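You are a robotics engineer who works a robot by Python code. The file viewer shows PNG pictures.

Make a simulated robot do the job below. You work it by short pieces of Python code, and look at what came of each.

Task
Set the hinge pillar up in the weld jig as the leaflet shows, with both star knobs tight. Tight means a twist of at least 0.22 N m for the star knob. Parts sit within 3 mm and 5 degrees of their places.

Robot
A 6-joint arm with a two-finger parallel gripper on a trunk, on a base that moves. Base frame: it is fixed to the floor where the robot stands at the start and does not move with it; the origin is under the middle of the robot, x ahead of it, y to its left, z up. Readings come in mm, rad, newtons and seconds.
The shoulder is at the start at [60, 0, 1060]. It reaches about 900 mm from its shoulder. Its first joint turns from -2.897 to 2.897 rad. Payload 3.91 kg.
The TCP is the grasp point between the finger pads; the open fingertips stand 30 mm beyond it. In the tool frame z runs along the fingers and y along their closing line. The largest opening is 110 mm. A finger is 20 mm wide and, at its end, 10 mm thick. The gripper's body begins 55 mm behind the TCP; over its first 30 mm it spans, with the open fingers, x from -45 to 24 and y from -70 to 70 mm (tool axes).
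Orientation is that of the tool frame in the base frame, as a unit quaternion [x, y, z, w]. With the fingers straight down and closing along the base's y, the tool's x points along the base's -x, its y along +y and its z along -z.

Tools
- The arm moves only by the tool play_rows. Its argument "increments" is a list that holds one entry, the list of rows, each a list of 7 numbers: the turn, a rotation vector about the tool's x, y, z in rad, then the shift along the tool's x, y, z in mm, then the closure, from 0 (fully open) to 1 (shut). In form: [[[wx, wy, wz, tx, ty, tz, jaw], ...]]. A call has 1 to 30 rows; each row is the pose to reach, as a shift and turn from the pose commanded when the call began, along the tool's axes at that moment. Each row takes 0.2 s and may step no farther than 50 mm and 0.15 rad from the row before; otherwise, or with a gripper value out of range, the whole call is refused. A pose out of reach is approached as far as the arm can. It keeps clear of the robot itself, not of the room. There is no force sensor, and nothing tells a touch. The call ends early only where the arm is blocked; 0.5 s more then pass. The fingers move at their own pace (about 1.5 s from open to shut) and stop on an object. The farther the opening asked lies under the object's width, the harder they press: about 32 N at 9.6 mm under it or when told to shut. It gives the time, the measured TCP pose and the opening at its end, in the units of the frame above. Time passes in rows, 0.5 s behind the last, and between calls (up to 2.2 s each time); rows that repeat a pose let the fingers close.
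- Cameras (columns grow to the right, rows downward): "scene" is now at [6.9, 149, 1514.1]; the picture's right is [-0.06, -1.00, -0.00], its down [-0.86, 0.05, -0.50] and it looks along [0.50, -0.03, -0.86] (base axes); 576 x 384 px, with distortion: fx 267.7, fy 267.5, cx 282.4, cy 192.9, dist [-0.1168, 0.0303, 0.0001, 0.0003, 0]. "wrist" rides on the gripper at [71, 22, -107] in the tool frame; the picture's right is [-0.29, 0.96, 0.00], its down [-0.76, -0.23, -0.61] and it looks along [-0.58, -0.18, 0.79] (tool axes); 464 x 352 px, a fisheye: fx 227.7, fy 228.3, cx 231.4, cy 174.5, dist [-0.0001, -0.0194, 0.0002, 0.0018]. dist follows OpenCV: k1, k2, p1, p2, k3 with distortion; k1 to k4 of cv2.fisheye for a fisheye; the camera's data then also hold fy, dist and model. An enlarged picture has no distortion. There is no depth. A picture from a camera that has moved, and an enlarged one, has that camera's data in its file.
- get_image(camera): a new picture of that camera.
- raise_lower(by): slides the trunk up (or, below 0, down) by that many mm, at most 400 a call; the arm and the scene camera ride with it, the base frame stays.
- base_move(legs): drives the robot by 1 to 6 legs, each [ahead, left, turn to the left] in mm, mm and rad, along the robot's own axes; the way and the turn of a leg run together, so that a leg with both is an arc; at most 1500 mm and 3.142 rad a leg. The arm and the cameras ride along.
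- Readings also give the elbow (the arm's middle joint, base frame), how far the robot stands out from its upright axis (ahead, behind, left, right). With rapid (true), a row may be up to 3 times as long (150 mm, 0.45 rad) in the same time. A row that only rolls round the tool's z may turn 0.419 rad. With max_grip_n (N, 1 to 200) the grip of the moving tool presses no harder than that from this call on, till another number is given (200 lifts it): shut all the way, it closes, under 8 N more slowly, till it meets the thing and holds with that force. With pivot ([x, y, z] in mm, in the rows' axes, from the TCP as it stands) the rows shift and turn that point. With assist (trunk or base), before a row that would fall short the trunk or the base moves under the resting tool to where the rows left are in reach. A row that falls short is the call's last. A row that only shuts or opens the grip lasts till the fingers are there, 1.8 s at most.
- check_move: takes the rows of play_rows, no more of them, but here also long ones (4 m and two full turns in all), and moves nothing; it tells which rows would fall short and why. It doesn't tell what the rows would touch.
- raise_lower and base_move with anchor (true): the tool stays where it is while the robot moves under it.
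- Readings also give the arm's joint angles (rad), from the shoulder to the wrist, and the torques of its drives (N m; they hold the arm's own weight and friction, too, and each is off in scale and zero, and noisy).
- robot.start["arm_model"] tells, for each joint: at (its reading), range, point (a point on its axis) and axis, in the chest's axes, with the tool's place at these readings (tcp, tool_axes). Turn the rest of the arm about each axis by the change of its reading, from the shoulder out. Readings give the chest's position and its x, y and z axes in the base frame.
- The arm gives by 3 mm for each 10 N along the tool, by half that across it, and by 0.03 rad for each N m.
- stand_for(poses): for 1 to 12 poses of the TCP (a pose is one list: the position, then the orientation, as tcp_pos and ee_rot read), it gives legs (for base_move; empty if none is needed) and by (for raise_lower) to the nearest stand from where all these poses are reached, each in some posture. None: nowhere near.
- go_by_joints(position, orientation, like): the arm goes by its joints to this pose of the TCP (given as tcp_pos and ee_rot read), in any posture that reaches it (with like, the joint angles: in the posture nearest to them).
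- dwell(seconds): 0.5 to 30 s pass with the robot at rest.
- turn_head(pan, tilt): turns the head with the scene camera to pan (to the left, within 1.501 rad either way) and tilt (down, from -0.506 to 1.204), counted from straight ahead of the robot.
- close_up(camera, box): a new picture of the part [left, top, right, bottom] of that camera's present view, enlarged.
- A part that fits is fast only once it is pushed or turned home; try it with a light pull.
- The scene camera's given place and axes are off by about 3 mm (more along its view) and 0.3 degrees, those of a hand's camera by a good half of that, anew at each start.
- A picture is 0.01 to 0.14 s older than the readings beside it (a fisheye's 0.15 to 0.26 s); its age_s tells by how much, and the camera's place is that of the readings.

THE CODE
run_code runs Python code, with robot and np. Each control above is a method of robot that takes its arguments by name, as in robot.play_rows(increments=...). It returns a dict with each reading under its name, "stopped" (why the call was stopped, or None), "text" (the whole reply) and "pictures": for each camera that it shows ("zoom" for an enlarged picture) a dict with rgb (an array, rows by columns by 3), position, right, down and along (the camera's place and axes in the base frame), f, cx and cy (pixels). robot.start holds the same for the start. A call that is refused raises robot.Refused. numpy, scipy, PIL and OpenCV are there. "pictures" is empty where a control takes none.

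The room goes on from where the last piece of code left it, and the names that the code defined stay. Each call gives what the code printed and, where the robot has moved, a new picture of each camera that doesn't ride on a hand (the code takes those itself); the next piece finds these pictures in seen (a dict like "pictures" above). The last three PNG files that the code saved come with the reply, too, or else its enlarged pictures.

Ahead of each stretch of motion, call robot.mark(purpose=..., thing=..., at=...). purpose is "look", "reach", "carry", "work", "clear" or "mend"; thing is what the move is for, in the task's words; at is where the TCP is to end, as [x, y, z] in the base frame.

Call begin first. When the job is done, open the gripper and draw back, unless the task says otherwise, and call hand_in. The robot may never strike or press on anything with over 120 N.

Request:
begin()

```text
The code runs in /workdir/runs/start0.
t: 0.0
tcp_pos: [264.0, -296.6, 1148.3]
ee_rot: [0.0, 1.0, 0.0, 0.001]
finger_gap: 110.1
joint angles: [0.969, 0.166, 0.0, 1.524, 0.0, 1.454, -0.969]
joint torques: [0.9, -8.58, 0.04, -8.85, -0.1, -0.06, -0.21]
elbow: [79.9, -25.4, 1424.0]
trunk travel left (down, up): [-500.0, 90.0]
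robot x, y, heading: [-4.2, 1.3, -0.001]
stands out: [318.0, 296.0, 296.0, 367.0]
chest position: [-0.6, -0.3, 1059.4]
chest axes: [[1.0, 0.0, -0.0001], [0.0, 1.0, 0.0001], [0.0001, -0.0001, 1.0]]
head pan, tilt: [-0.056, 1.042]
at 0 s; pictures: scene
```

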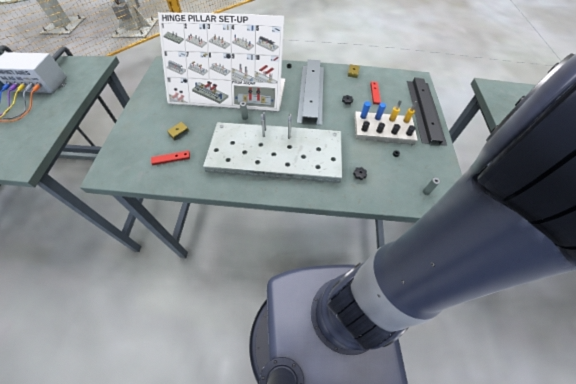

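```python
import json
print({k:v for k,v in robot.start.items() if k not in ('pictures','text')})
print({k:{kk:vv for kk,vv in v.items() if kk!='rgb'} for k,v in robot.start['pictures'].items()})
from PIL import Image
def save(p,n,s=1):
    im=Image.fromarray(p['rgb'] if isinstance(p,dict) else p)
    if s!=1: im=im.resize((int(im.width*s),int(im.height*s)),Image.LANCZOS)
    im.save(n)
r=robot.close_up(camera='scene',box=[150,5,295,115])
p=r['pictures']['zoom'];print(p['rgb'].shape,{kk:vv for kk,vv in p.items() if kk!='rgb'})
save(p,'leaf.png',2)
r=robot.close_up(camera='scene',box=[290,50,460,205])
save(r['pictures']['zoom'],'right.png',2)
r=robot.close_up(camera='scene',box=[140,90,360,200])
save(r['pictures']['zoom'],'left.png',2)
```

```text
{'stopped': None, 't': 0.0, 'tcp_pos': [264.0, -296.6, 1148.3], 'ee_rot': [0.0, 1.0, 0.0, 0.001], 'finger_gap': 110.1, 'joint angles': [0.969, 0.166, 0.0, 1.524, 0.0, 1.454, -0.969], 'joint torques': [0.9, -8.58, 0.04, -8.85, -0.1, -0.06, -0.21], 'elbow': [79.9, -25.4, 1424.0], 'trunk travel left (down, up)': [-500.0, 90.0], 'robot x, y, heading': [-4.2, 1.3, -0.001], 'stands out': [318.0, 296.0, 296.0, 367.0], 'chest position': [-0.6, -0.3, 1059.4], 'chest axes': [[1.0, 0.0, -0.0001], [0.0, 1.0, 0.0001], [0.0001, -0.0001, 1.0]], 'head pan, tilt': [-0.056, 1.042], 'arm_model': {'at': [0.96901, 0.16528, 0.0, 1.52332, 0.0, 1.45316, -0.96901], 'range': [[-2.86234, 2.86234], [-1.46608, 2.05949], [0.0, 0.0], [0.03491, 2.6529], [-2.86234, 2.86234], [-2.00713, 2.00713], [-3.00197, 3.00197]], 'point': [[59.9, 0.1, -165.5], [59.9, 0.1, 0.2], [70.1, -14.7, 107.9], [77.0, -24.9, 364.1], [135.5, -110.0, 321.7], [263.9, -297.0, 294.9], [263.9, -297.0, 224.9]], 'axis': [[0.0001, -0.0001, -1.0], [0.8244, 0.5661, 0.0], [0.0, 0.0, 0.0], [0.8244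, 0.5661, 0.0], [0.5622, -0.8187, -0.1173], [0.8244, 0.5661, 0.0], [0.0, 0.0, -1.0]], 'slides': [False, False, False, False, False, False, False], 'tcp': [263.9, -297.0, 89.9], 'tool_axes': [[-1.0, 0.0, 0.0], [0.0, 1.0, 0.0], [0.0, 0.0, -1.0]]}}
{'scene': {'position': array([   6.9,  149. , 1514.1]), 'right': array([-5.590e-02, -9.984e-01, -1.000e-04]), 'down': array([-0.8622,  0.0483, -0.5043]), 'along': array([ 0.5035, -0.0281, -0.8635]), 'f': 267.7, 'cx': 282.4, 'cy': 192.9, 'fy': 267.5, 'dist': array([-1.168e-01,  3.030e-02,  1.000e-04,  3.000e-04,  0.000e+00]), 'model': 'radial', 'age_s': 0.099}, 'wrist': {'position': array([ 192.7, -275.2, 1257.2]), 'right': array([2.906e-01, 9.569e-01, 2.000e-04]), 'down': array([ 0.7593, -0.2307,  0.6085]), 'along': array([ 0.5824, -0.1767, -0.7935]), 'f': 227.7, 'cx': 231.4, 'cy': 174.5, 'fy': 228.3, 'dist': array([-0.0001, -0.0194,  0.0002,  0.0018]), 'model': 'fisheye', 'age_s': 0.16}}
(384, 576, 3) {'position': array([   6.9,  149. , 1514.1]), 'right': array([-5.590e-02, -9.984e-01, -1.000e-04]), 'down': array([-0.8622,  0.0483, -0.5043]), 'along': array([ 0.5035, -0.0281, -0.8635]), 'f': 819.0, 'cx': 487.7, 'cy': 624.8, 'age_s': 0.099}
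at 0 s; pictures: leaf.png, right.png, left.png
```

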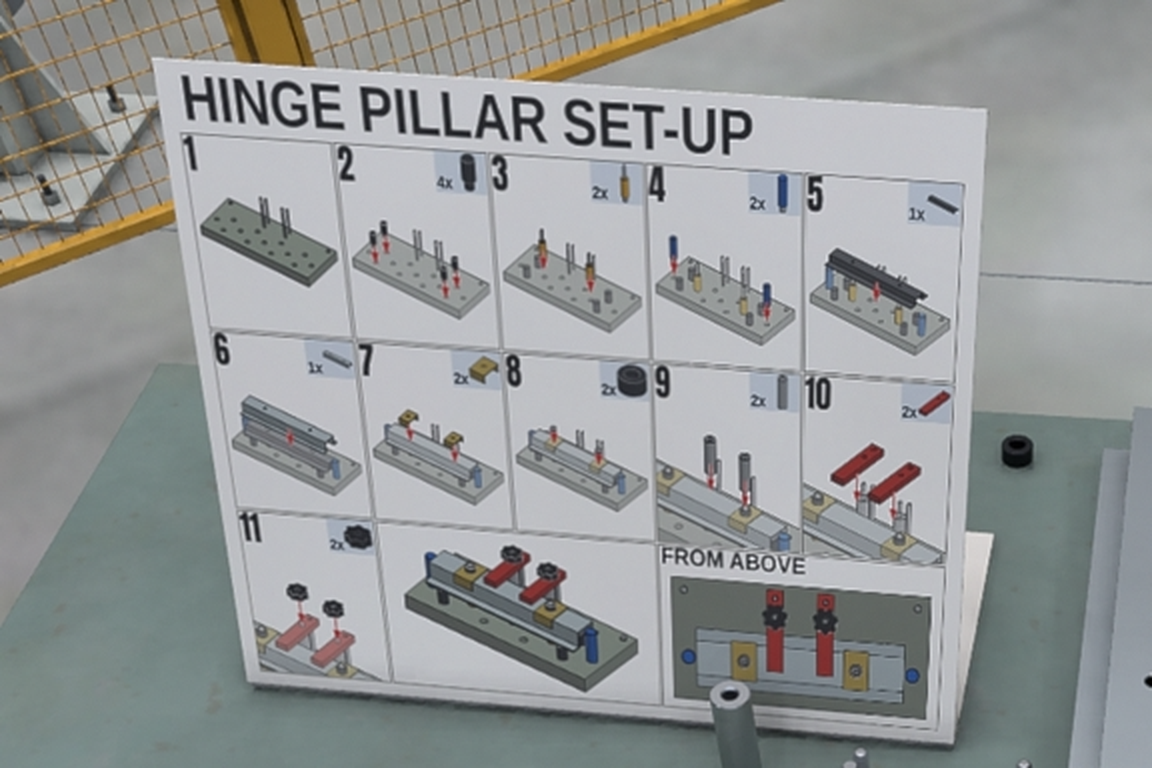

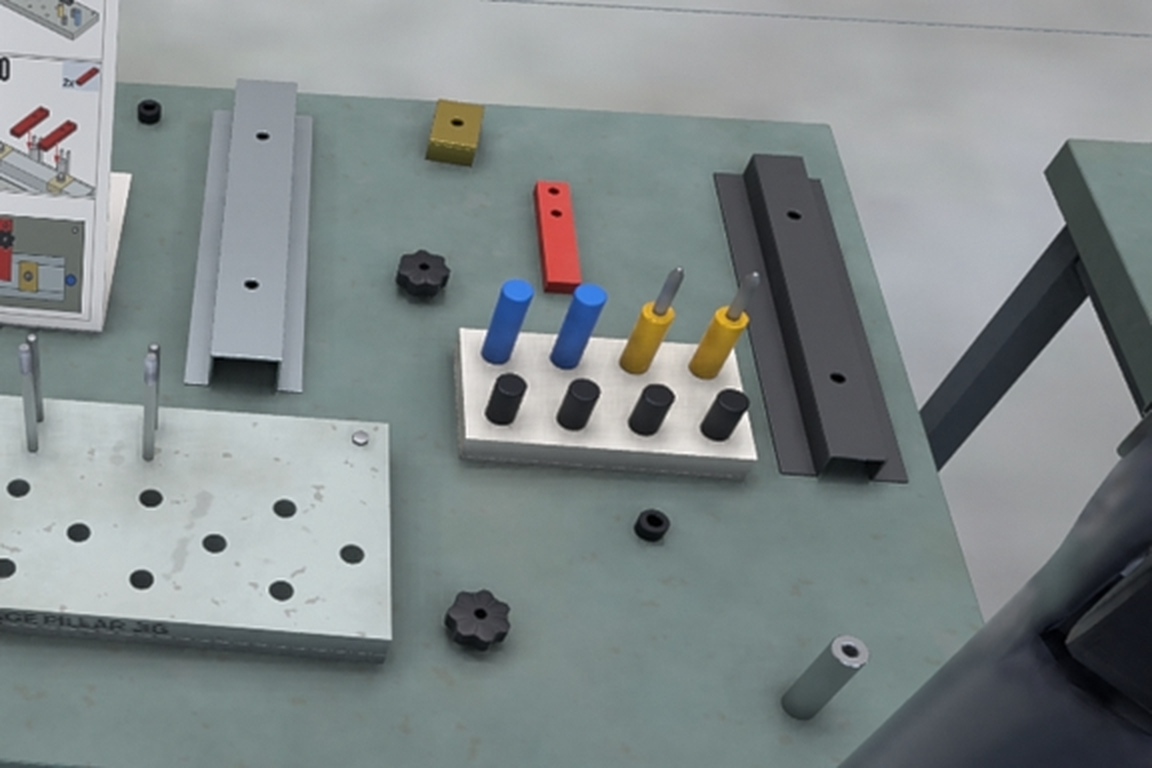

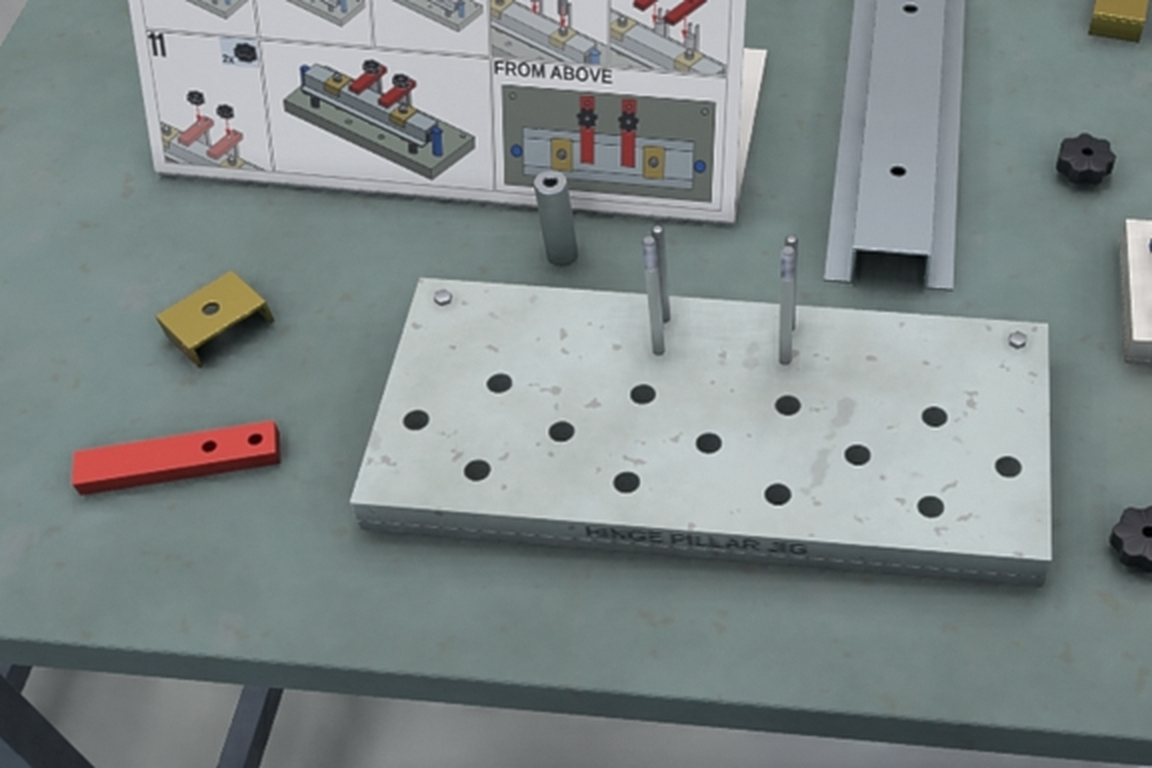

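```python
def zoom(box,name=None,cam='scene',s=2):
    r=robot.close_up(camera=cam,box=box)
    p=r['pictures']['zoom']
    if name: save(p,name,s)
    return p
zoom([158,17,230,65],'a.png',2.5)
zoom([218,19,290,67],'b.png',2.5)
zoom([160,52,232,100],'c.png',2.5)
```

```text
Traceback (most recent call last):
  File "code2", line 6, in <module>
    zoom([158,17,230,65],'a.png',2.5)
    ~~~~^^^^^^^^^^^^^^^^^^^^^^^^^^^^^
  File "code2", line 2, in zoom
    r=robot.close_up(camera=cam,box=box)
Refused: no such camera
at 0 s; pictures: none, as the robot has not moved
```

```python
zoom([218,50,290,98],'a.png',2.5)
zoom([180,72,240,112],'b.png',2.5)
zoom([226,76,286,116],'c.png',2.5)
```

```text
Traceback (most recent call last):
  File "code3", line 1, in <module>
    zoom([218,50,290,98],'a.png',2.5)
    ~~~~^^^^^^^^^^^^^^^^^^^^^^^^^^^^^
  File "code2", line 2, in zoom
    r=robot.close_up(camera=cam,box=box)
Refused: no such camera
at 0 s; pictures: none, as the robot has not moved
```

```python
def zoom(box,name=None,s=2,cam='scene'):
    r=robot.close_up(camera=cam,box=box)
    p=r['pictures']['zoom']
    if name: save(p,name,s)
    return p
zoom([158,17,230,65],'a.png',2.5)
zoom([218,19,290,67],'b.png',2.5)
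zoom([160,52,232,100],'c.png',2.5)
```

```text
at 0 s; pictures: a.png, b.png, c.png
```

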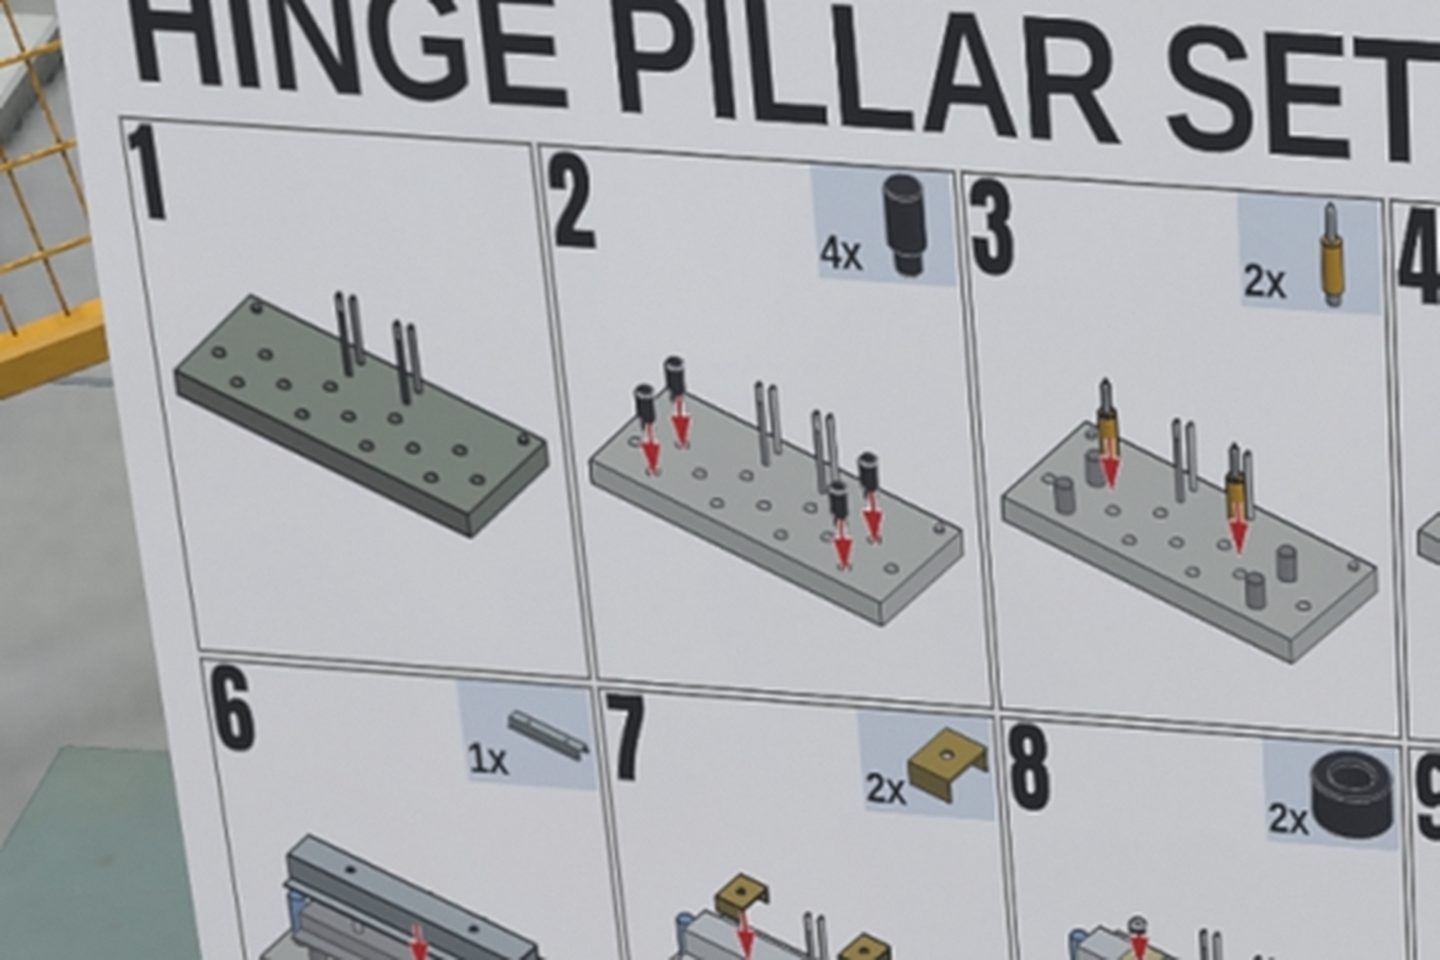

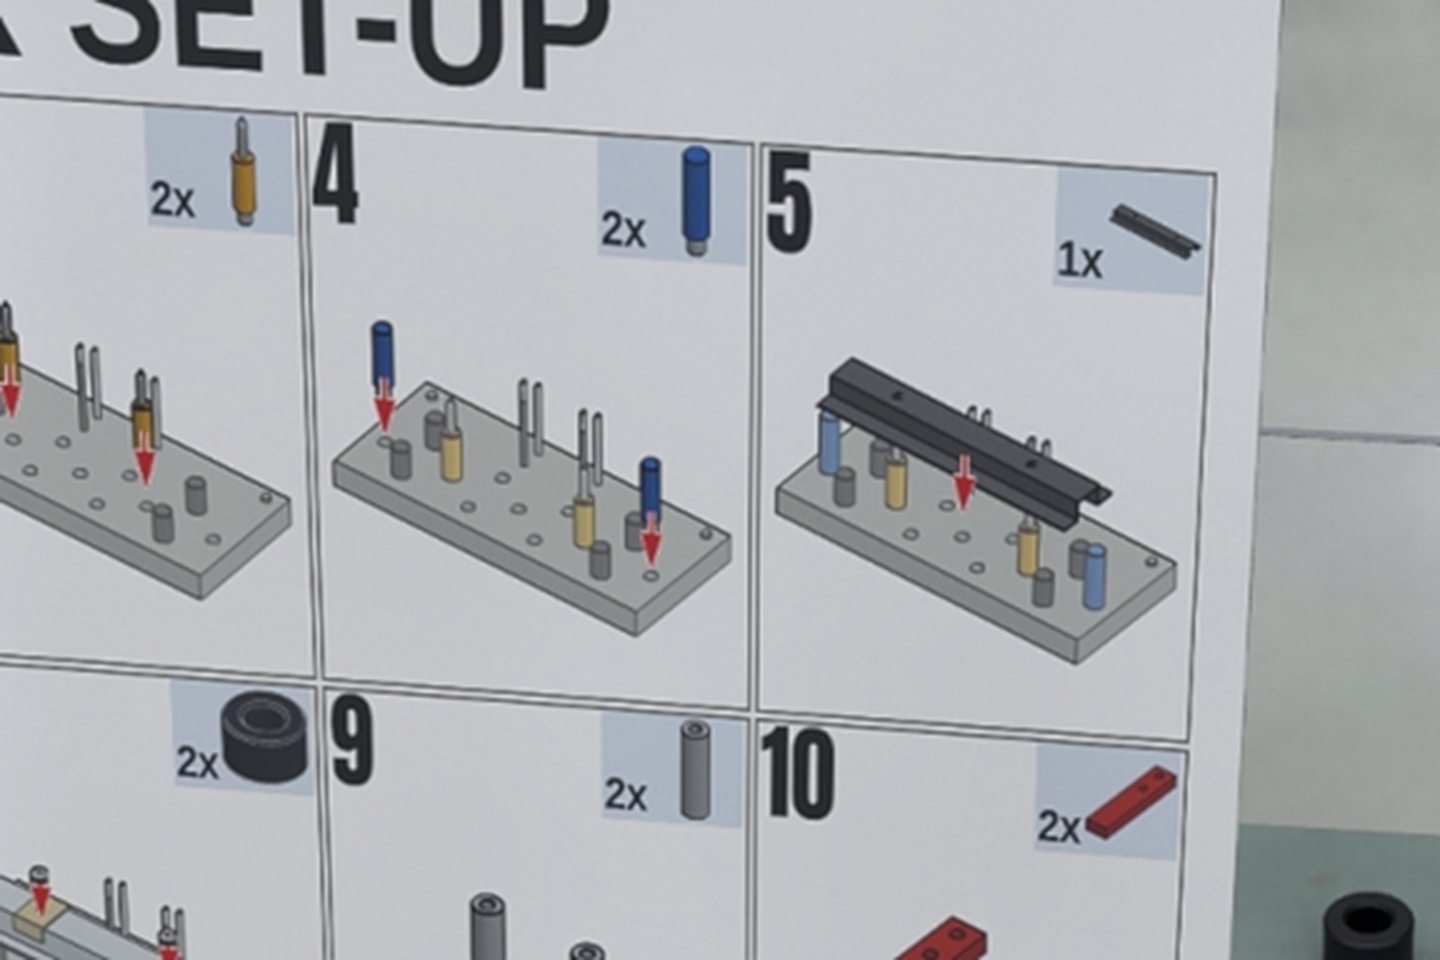

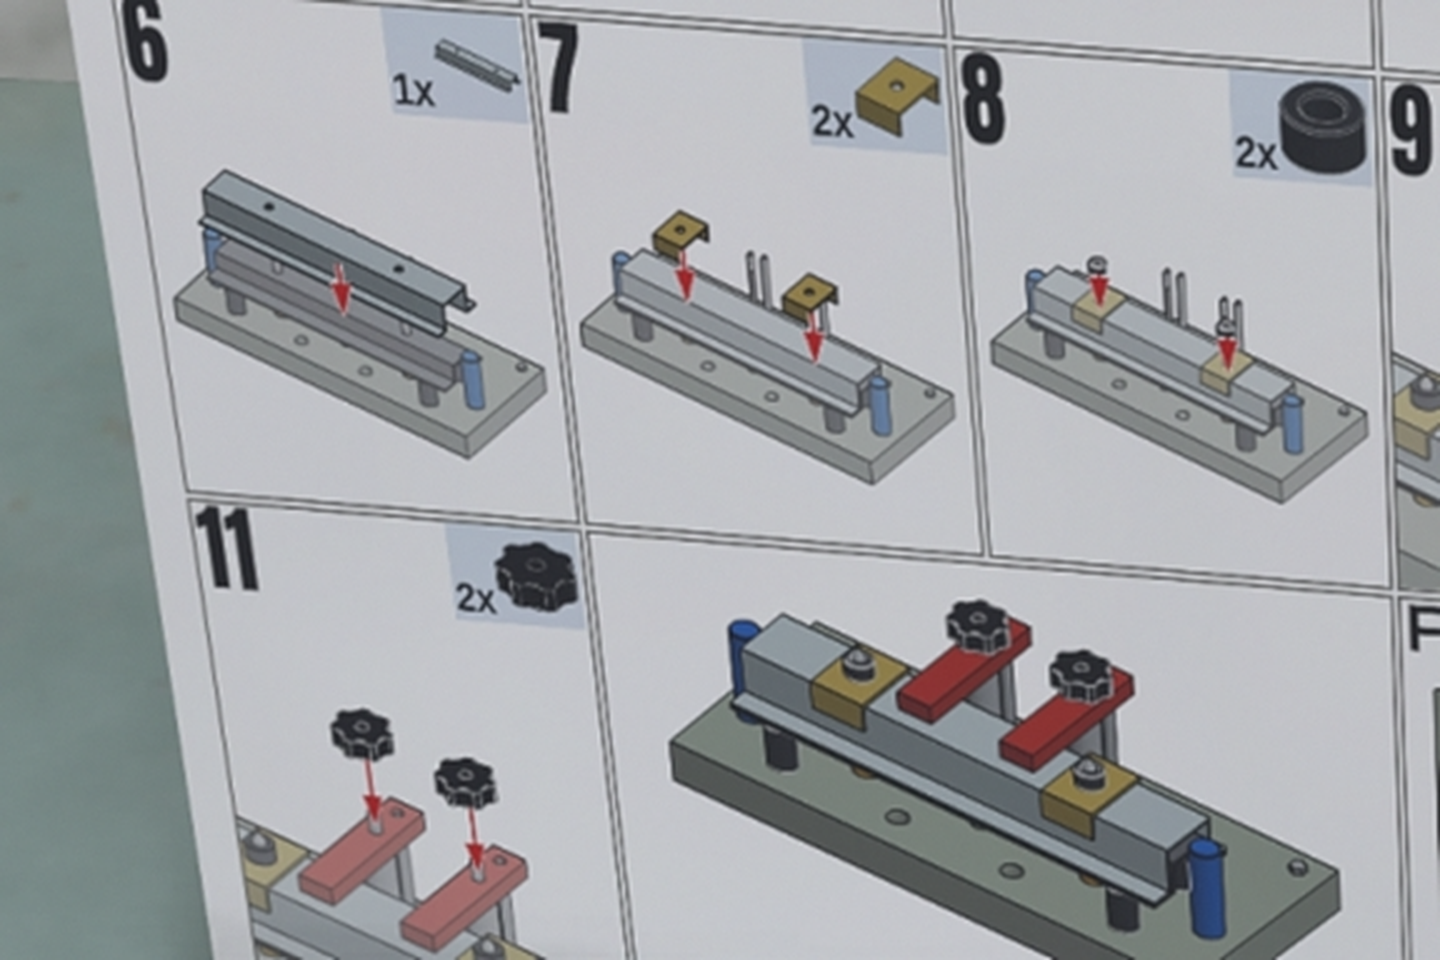

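```python
zoom([218,50,290,98],'a.png',2.5)
zoom([180,72,240,112],'b.png',2.5)
zoom([226,76,286,116],'c.png',2.5)
```

```text
at 0 s; pictures: a.png, b.png, c.png
```

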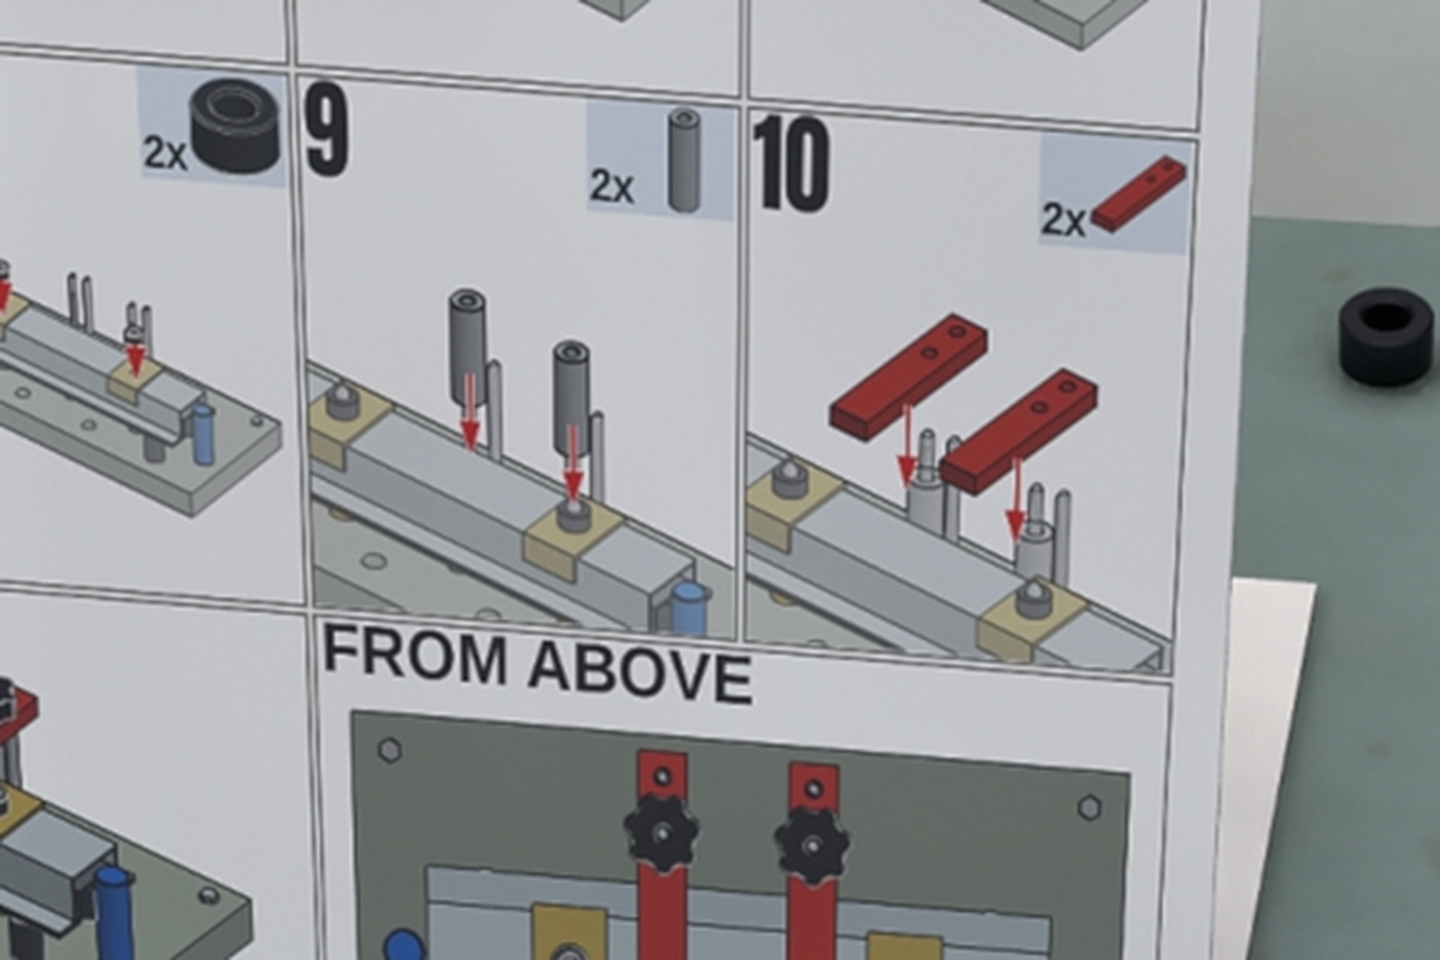

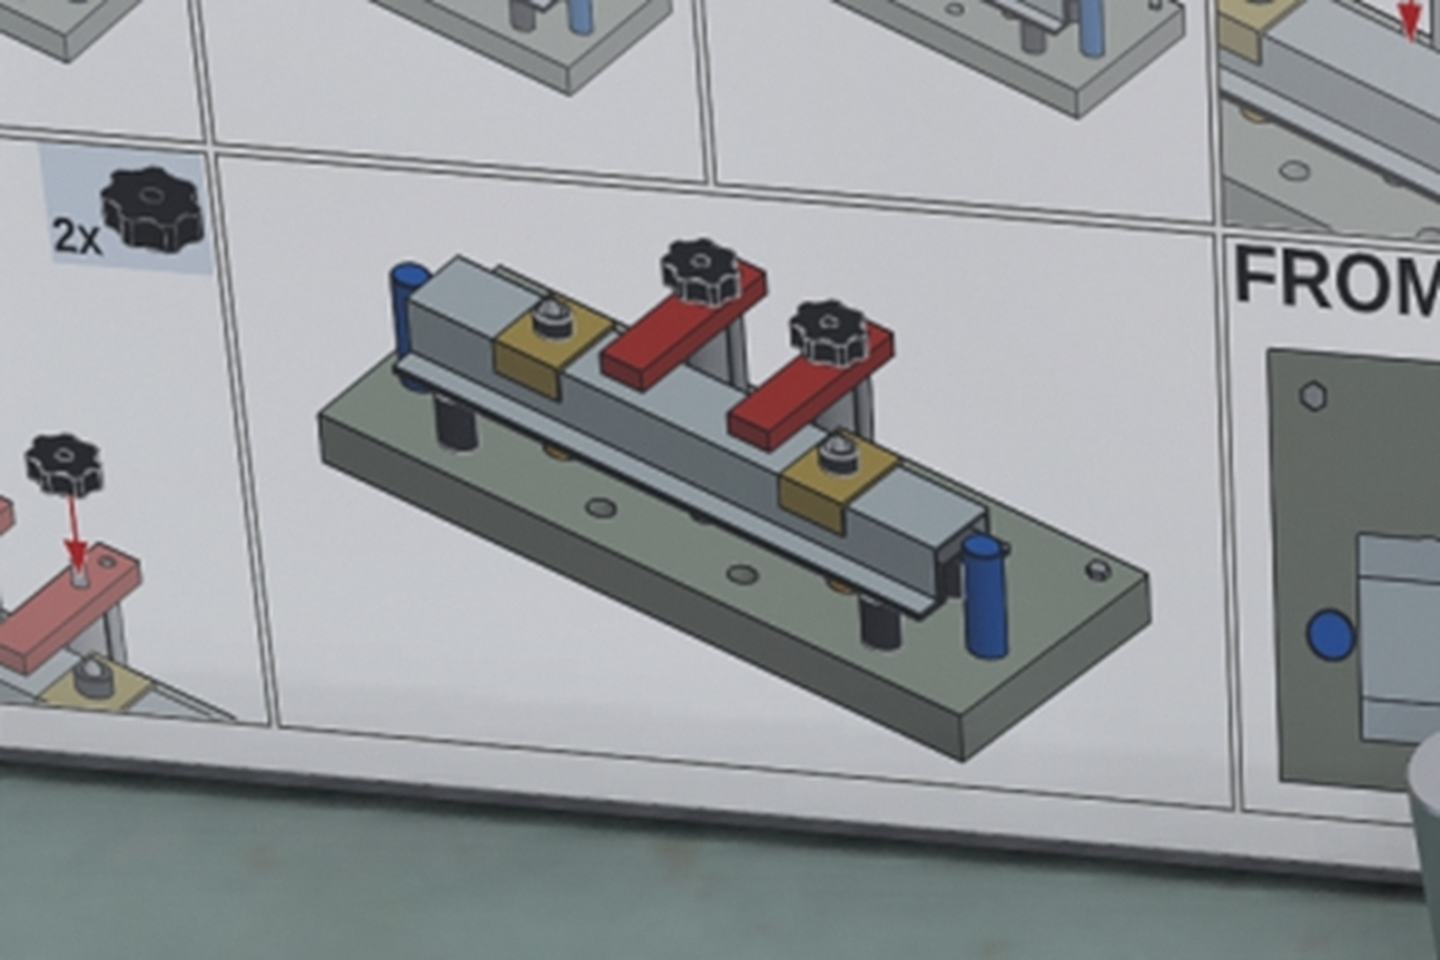

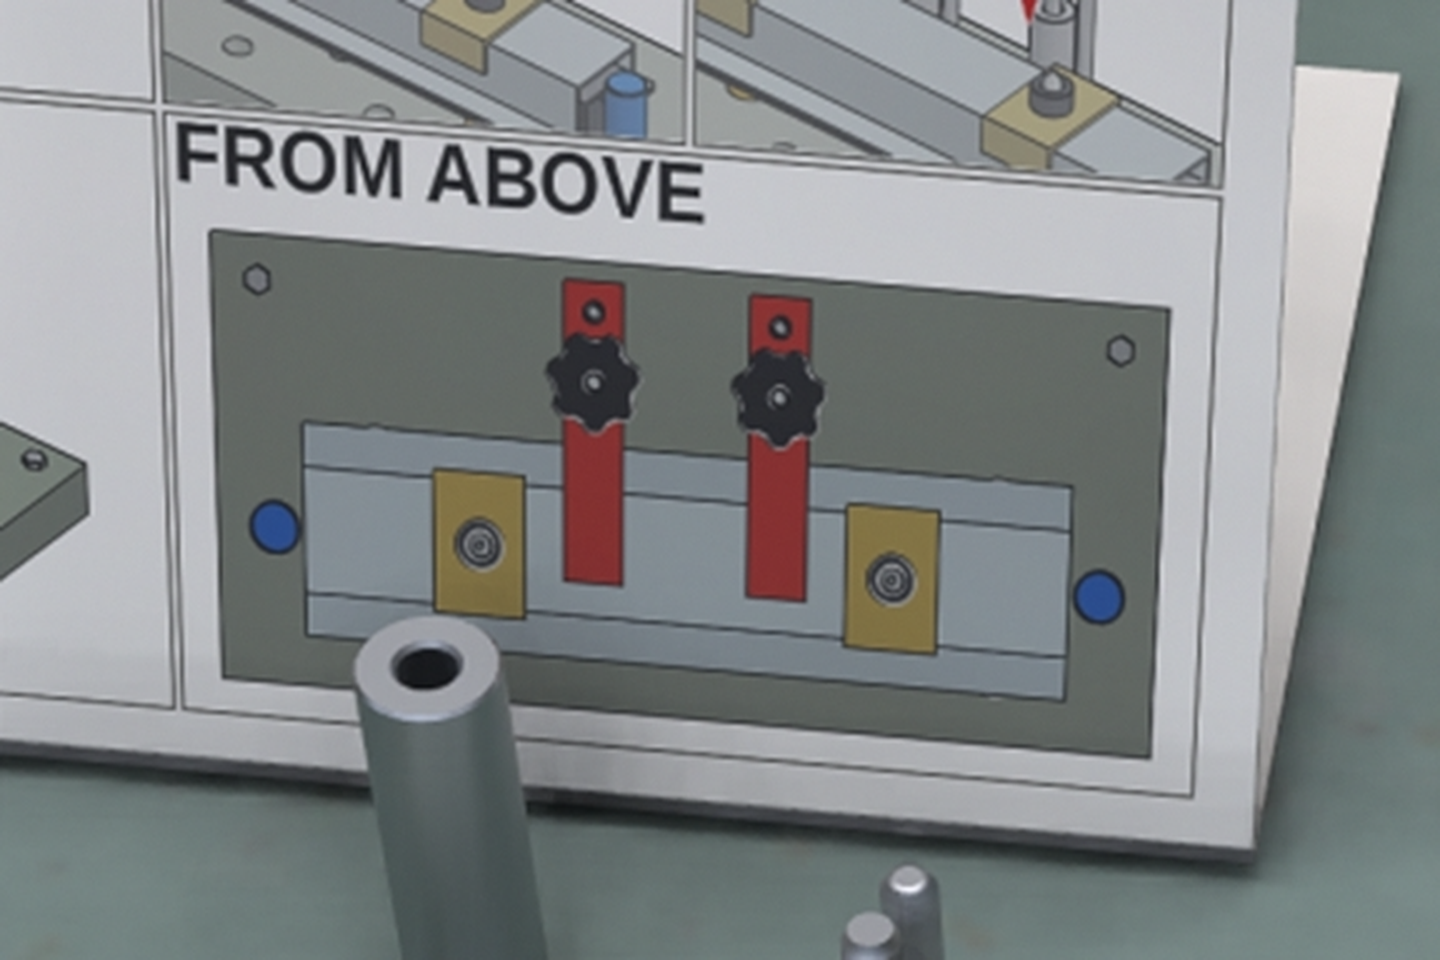

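```python
r=robot.get_image(camera='wrist'); W0=r['pictures']['wrist']; save(W0,'a.png',3)
r=robot.get_image(camera='scene'); S0=r['pictures']['scene']; save(S0,'b.png',2.5)
print(r['text'])
```

```text
taken
at 0 s; pictures: a.png, b.png
```

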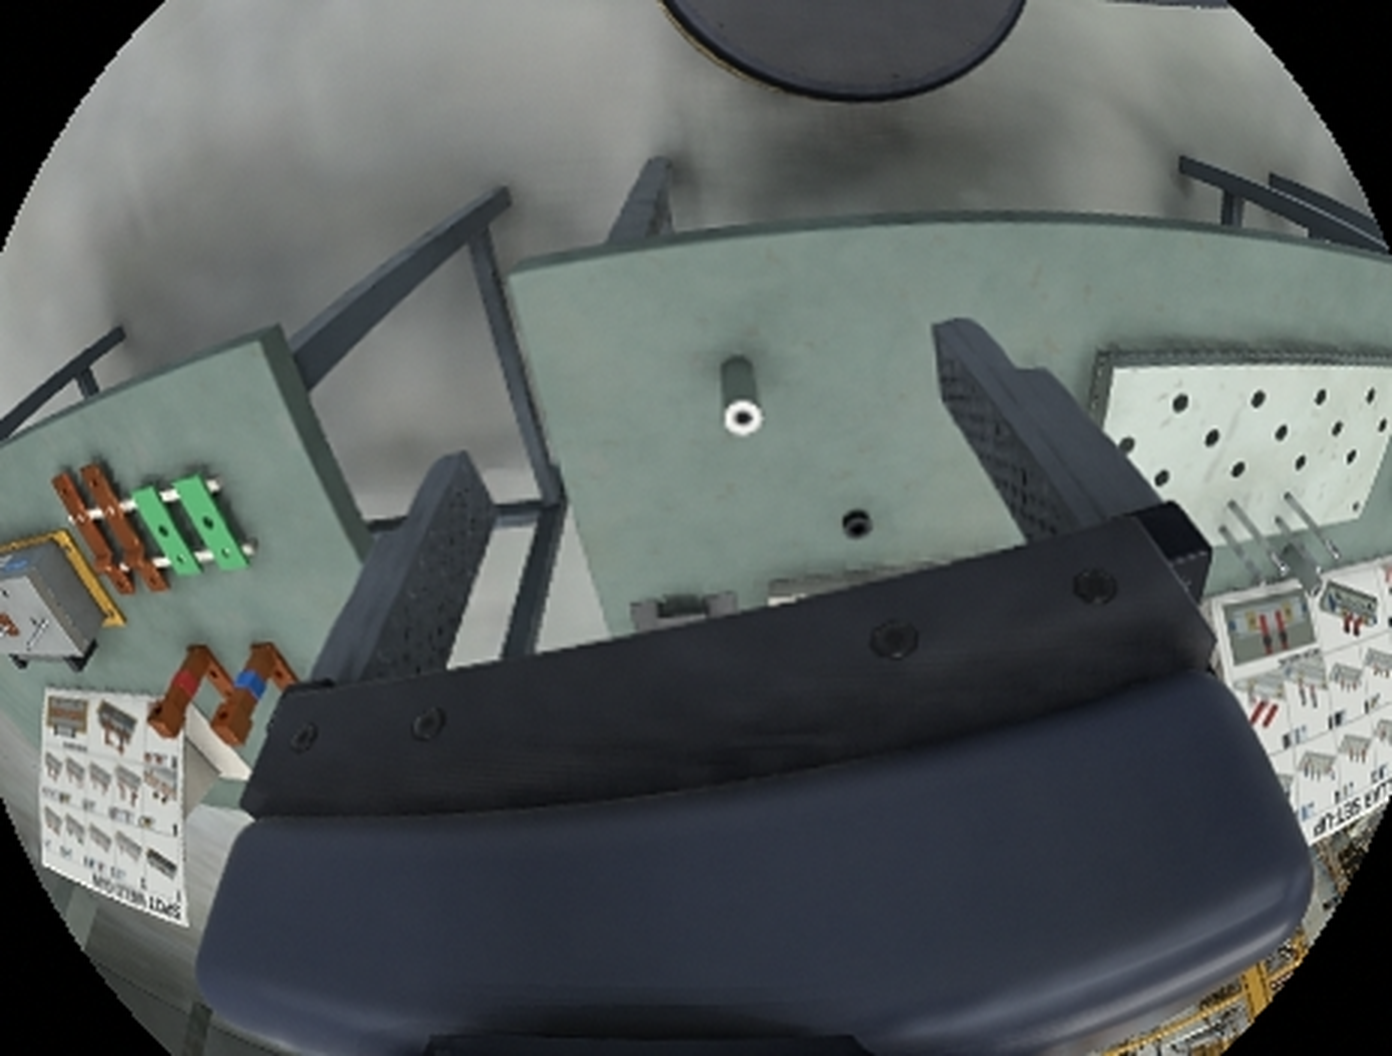

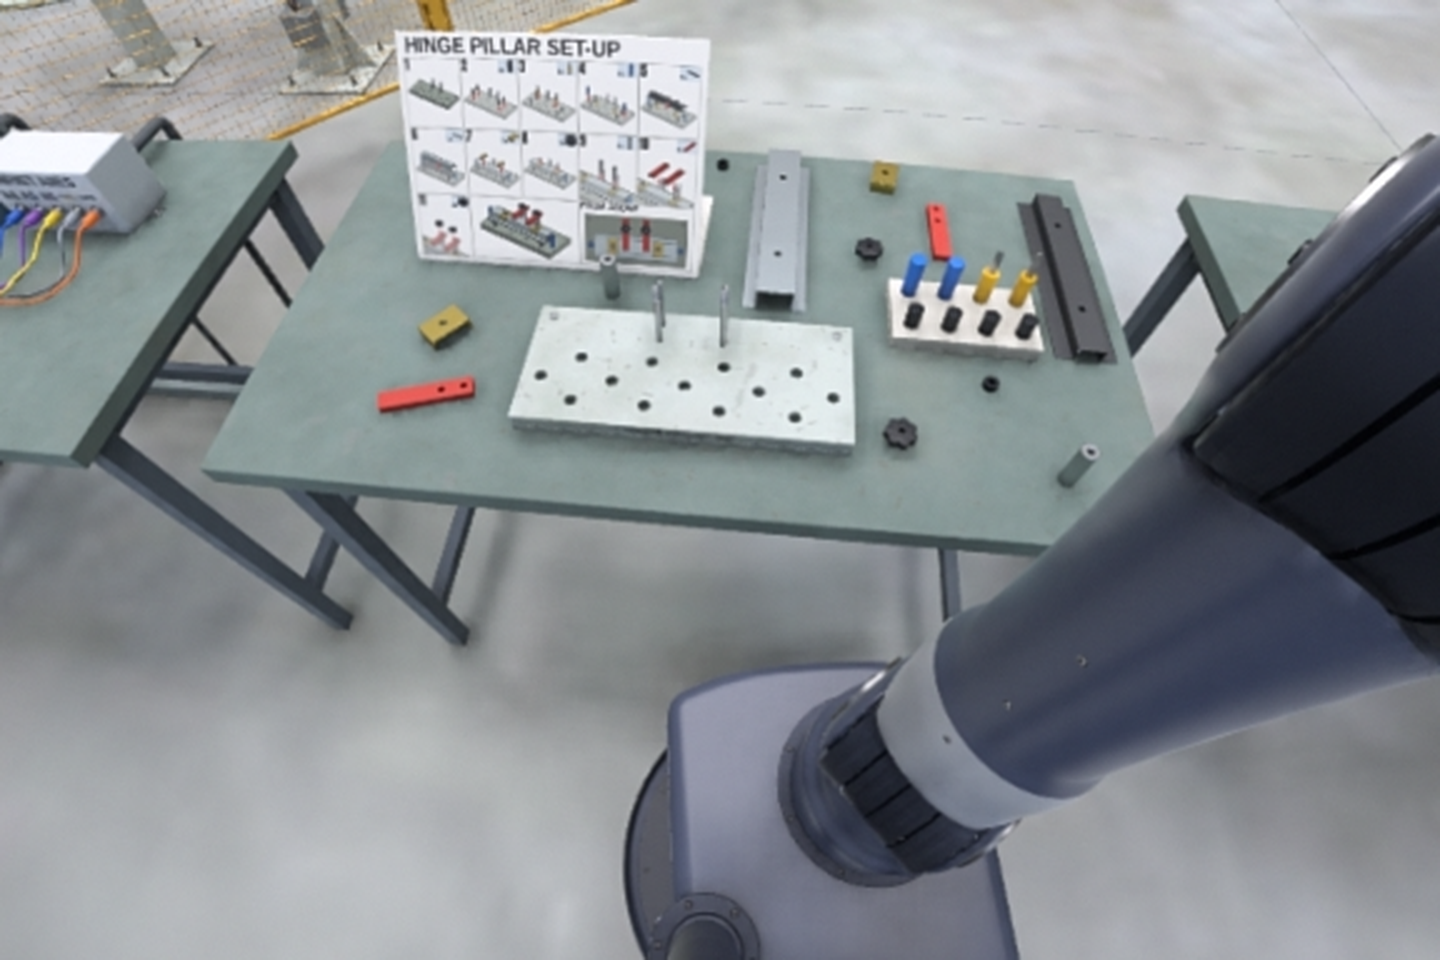

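```python
import cv2, pickle
from scipy.spatial.transform import Rotation as Rot
from scipy.optimize import least_squares
np.set_printoptions(precision=2,suppress=True,linewidth=160)
def camR(p):
    M=np.array([p['right'],p['down'],p['along']],float).T
    u,_,vt=np.linalg.svd(M); return u@vt
def norm_xy(p,uv):
    uv=np.array(uv,float).reshape(-1,1,2)
    K=np.array([[p['f'],0,p['cx']],[0,p.get('fy',p['f']),p['cy']],[0,0,1.]])
    m=p.get('model')
    if m=='fisheye': return cv2.fisheye.undistortPoints(uv,K,np.array(p['dist'],float)).reshape(-1,2)
    if m=='radial': return cv2.undistortPointsIter(uv,K,np.array(p['dist'],float),None,None,(3,100,1e-10)).reshape(-1,2)
    return (uv.reshape(-1,2)-[p['cx'],p['cy']])/[p['f'],p.get('fy',p['f'])]
def ray(p,uv):
    x=norm_xy(p,uv)[0]; d=camR(p)@np.array([x[0],x[1],1]); return np.array(p['position'],float),d/np.linalg.norm(d)
def hit(p,uv,z):
    o,d=ray(p,uv); return o+d*(z-o[2])/d[2]
def proj(p,X):
    X=np.array(X,float).reshape(-1,3); c=(X-p['position'])@camR(p)
    K=np.array([[p['f'],0,p['cx']],[0,p.get('fy',p['f']),p['cy']],[0,0,1.]])
    m=p.get('model')
    if m=='fisheye': return cv2.fisheye.projectPoints(c.reshape(-1,1,3),np.zeros(3),np.zeros(3),K,np.array(p['dist'],float))[0].reshape(-1,2)
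    if m=='radial': return cv2.projectPoints(c,np.zeros(3),np.zeros(3),K,np.array(p['dist'],float))[0].reshape(-1,2)
    return c[:,:2]/c[:,2:]*[K[0,0],K[1,1]]+K[:2,2]
def tri(obs):
    A=np.zeros((3,3));b=np.zeros(3);rs=[ray(p,uv) for p,uv in obs]
    for o,d in rs:
        M=np.eye(3)-np.outer(d,d);A+=M;b+=M@o
    X=np.linalg.solve(A,b)
    return X,[round(float(np.linalg.norm(np.cross(X-o,d))),2) for o,d in rs]
def un(U,V,s=2): return ((U+.5)/s-.5,(V+.5)/s-.5)
WZ1=zoom([360,105,464,200],'a.png',2,'wrist'); print(WZ1['rgb'].shape,{k:v for k,v in WZ1.items() if k!='rgb'})
WZ2=zoom([215,105,315,190],'b.png',2,'wrist')
SZ1=zoom([200,105,350,190],'c.png',2)
```

```text
(464, 464, 3) {'position': array([ 192.7, -275.2, 1257.2]), 'right': array([0.29, 0.96, 0.  ]), 'down': array([ 0.76, -0.23,  0.61]), 'along': array([ 0.58, -0.18, -0.79]), 'f': 384.1, 'cx': -245.0, 'cy': 301.1, 'age_s': 0.16}
at 0 s; pictures: a.png, b.png, c.png
```

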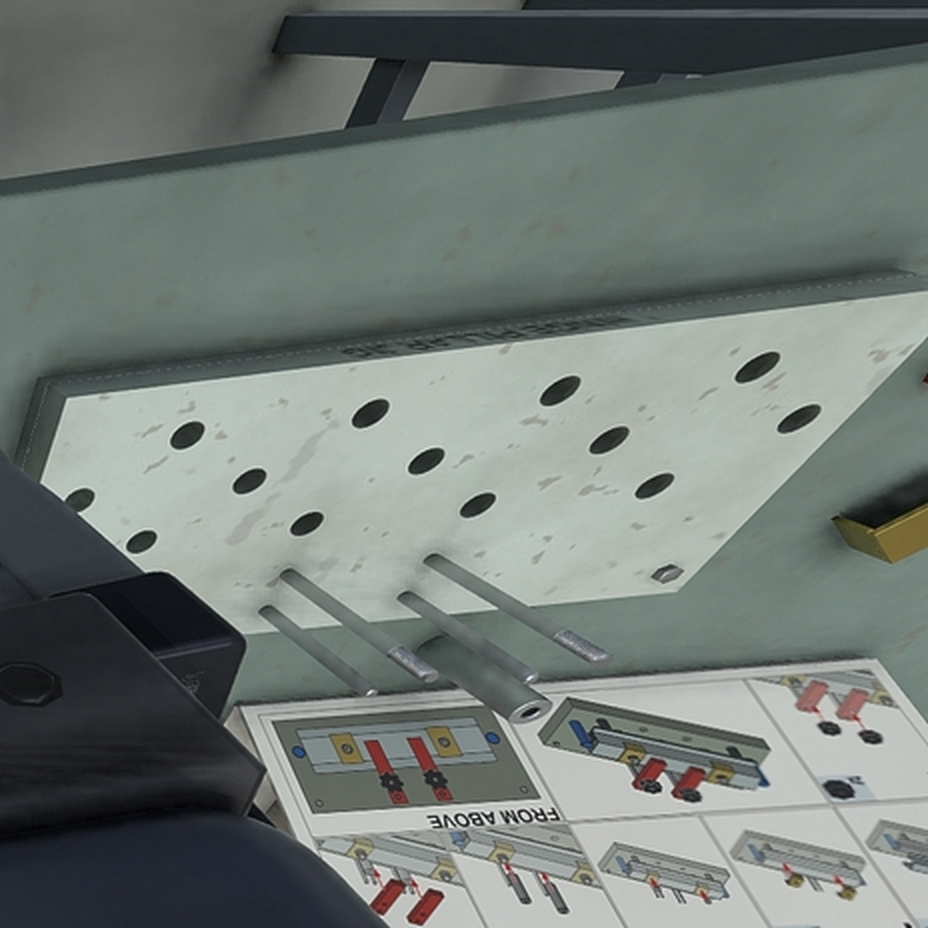

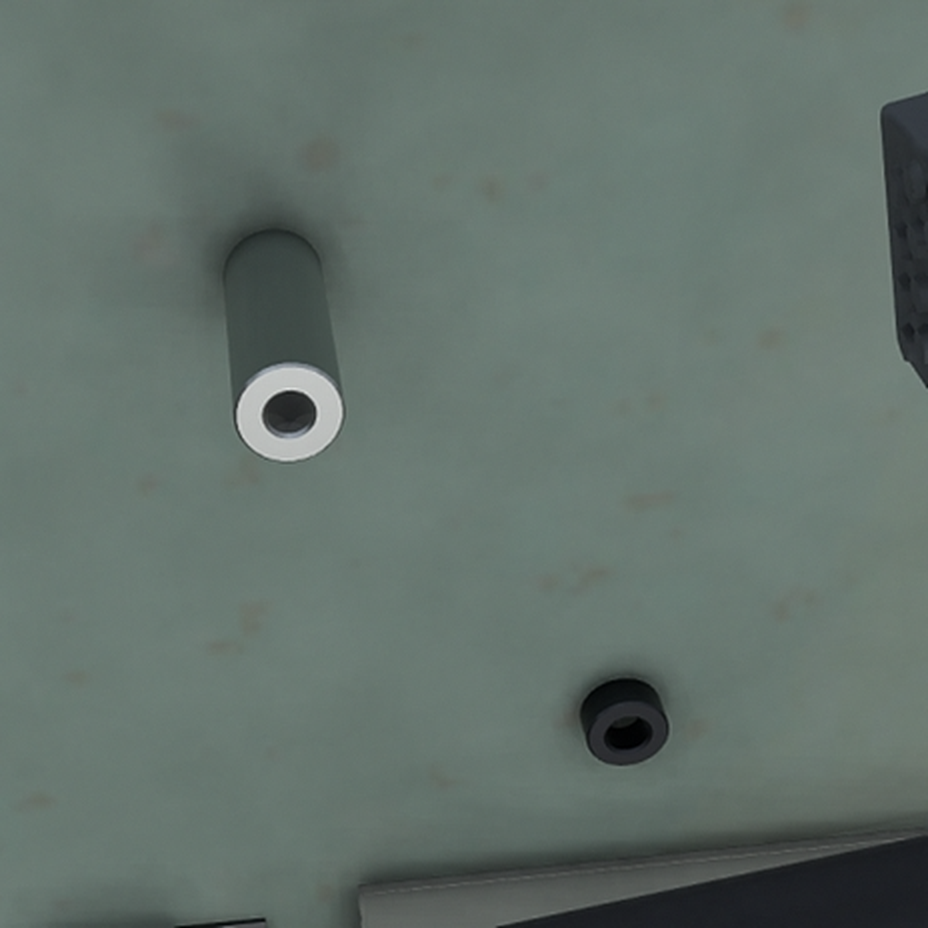

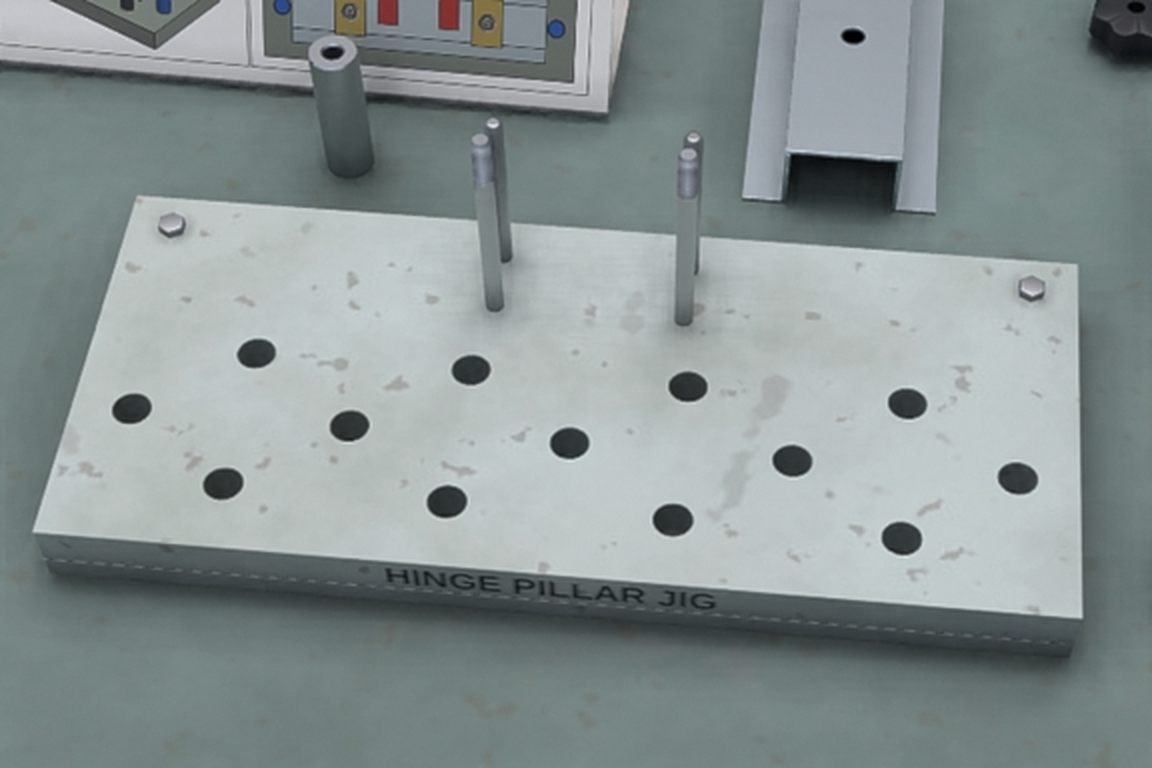

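```python
def blob(p,uv,rad=18,frac=0.5):
    g=p['rgb'].astype(float).mean(2);u,v=int(round(uv[0])),int(round(uv[1]))
    u0,v0=max(0,u-rad),max(0,v-rad)
    w=g[v0:v+rad+1,u0:u+rad+1]
    lo=np.median(g[v-1:v+2,u-1:u+2]);hi=np.percentile(w,80)
    k=4
    W=cv2.resize(w,None,fx=k,fy=k,interpolation=cv2.INTER_CUBIC)
    m=(W<lo+(hi-lo)*frac).astype(np.uint8)
    n,l=cv2.connectedComponents(m);lab=l[(v-v0)*k+k//2,(u-u0)*k+k//2]
    mm=(l==lab).astype(np.uint8)
    c=max(cv2.findContours(mm,cv2.RETR_EXTERNAL,cv2.CHAIN_APPROX_NONE)[0],key=len)
    (x,y),(a,b),an=cv2.fitEllipse(c)
    return np.array([u0+(x+.5)/k-.5,v0+(y+.5)/k-.5]),((a+1)/k,(b+1)/k)
sH={'M0':(131,408),'M1':(349,425),'M2':(569,443),'M3':(792,461),'M4':(1017,478),'B0':(256,353),'B1':(471,370),'B2':(688,386),'B3':(907,403),'F0':(223,483),'F1':(447,501),'F2':(673,520),'F3':(902,538)}
wH={'M0':(799,418),'M1':(609,440),'M2':(426,461),'M3':(249,481),'B0':(654,486),'B1':(478,505),'B2':(306,524),'B3':(141,542),'F0':(757,367),'F1':(560,390),'F2':(370,413),'F3':(187,435)}
OBS=[] # (name,pic,uv)
sB={k:blob(SZ1,un(*v))[0] for k,v in sH.items()}
wB={k:blob(WZ1,un(*v),14)[0] for k,v in wH.items()}
for k in sH:
    if k in wB: print(k,*tri([(SZ1,sB[k]),(WZ1,wB[k])]))
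for k,a,b in [('studL',(480,141),(606,658)),('studR',(688,155),(433,679)),('pinL',(492,123),(534,679)),('pinR',(693,137),(374,693)),('sp1',(332,52),(530,712)),('c_fr',(1083,619),(67,397)),('c_bl',(138,196),(677,591)),('tb_fr',(1071,657),(38,379))]:
    print(k,*tri([(SZ1,un(*a)),(WZ1,un(*b))]))
SZ2=zoom([345,140,445,206],'a.png')
SZ3=zoom([345,92,425,150],'b.png')
SZ4=zoom([325,55,415,115],'c.png')
```

```text
M0 [548.34 324.09 875.55] [3.65, 3.65]
M1 [534.34 235.35 875.52] [3.56, 3.56]
M2 [520.35 146.6  875.53] [3.46, 3.46]
M3 [506.4   57.77 875.37] [3.35, 3.35]
B0 [574.98 274.41 875.41] [3.62, 3.62]
B1 [560.96 185.61 875.46] [3.53, 3.53]
B2 [546.98  96.79 875.46] [3.45, 3.45]
B3 [533.06   7.93 875.32] [3.37, 3.37]
F0 [507.7  285.12 875.66] [3.55, 3.55]
F1 [493.79 196.35 875.55] [3.47, 3.47]
F2 [479.84 107.62 875.47] [3.38, 3.38]
F3 [465.95  18.76 875.27] [3.29, 3.29]
studL [594.25 174.88 967.33] [3.02, 3.02]
studR [582.75  95.89 968.36] [4.04, 4.04]
pinL [622.68 170.6  950.98] [3.9, 3.9]
pinR [609.7   91.68 951.31] [3.62, 3.62]
sp1 [713.19 240.8  911.  ] [3.74, 3.74]
c_fr [424.15 -45.56 875.51] [3.27, 3.27]
c_bl [667.63 329.29 875.83] [3.79, 3.79]
tb_fr [424.49 -45.98 848.68] [3.67, 3.67]
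at 0 s; pictures: a.png, b.png, c.png
```

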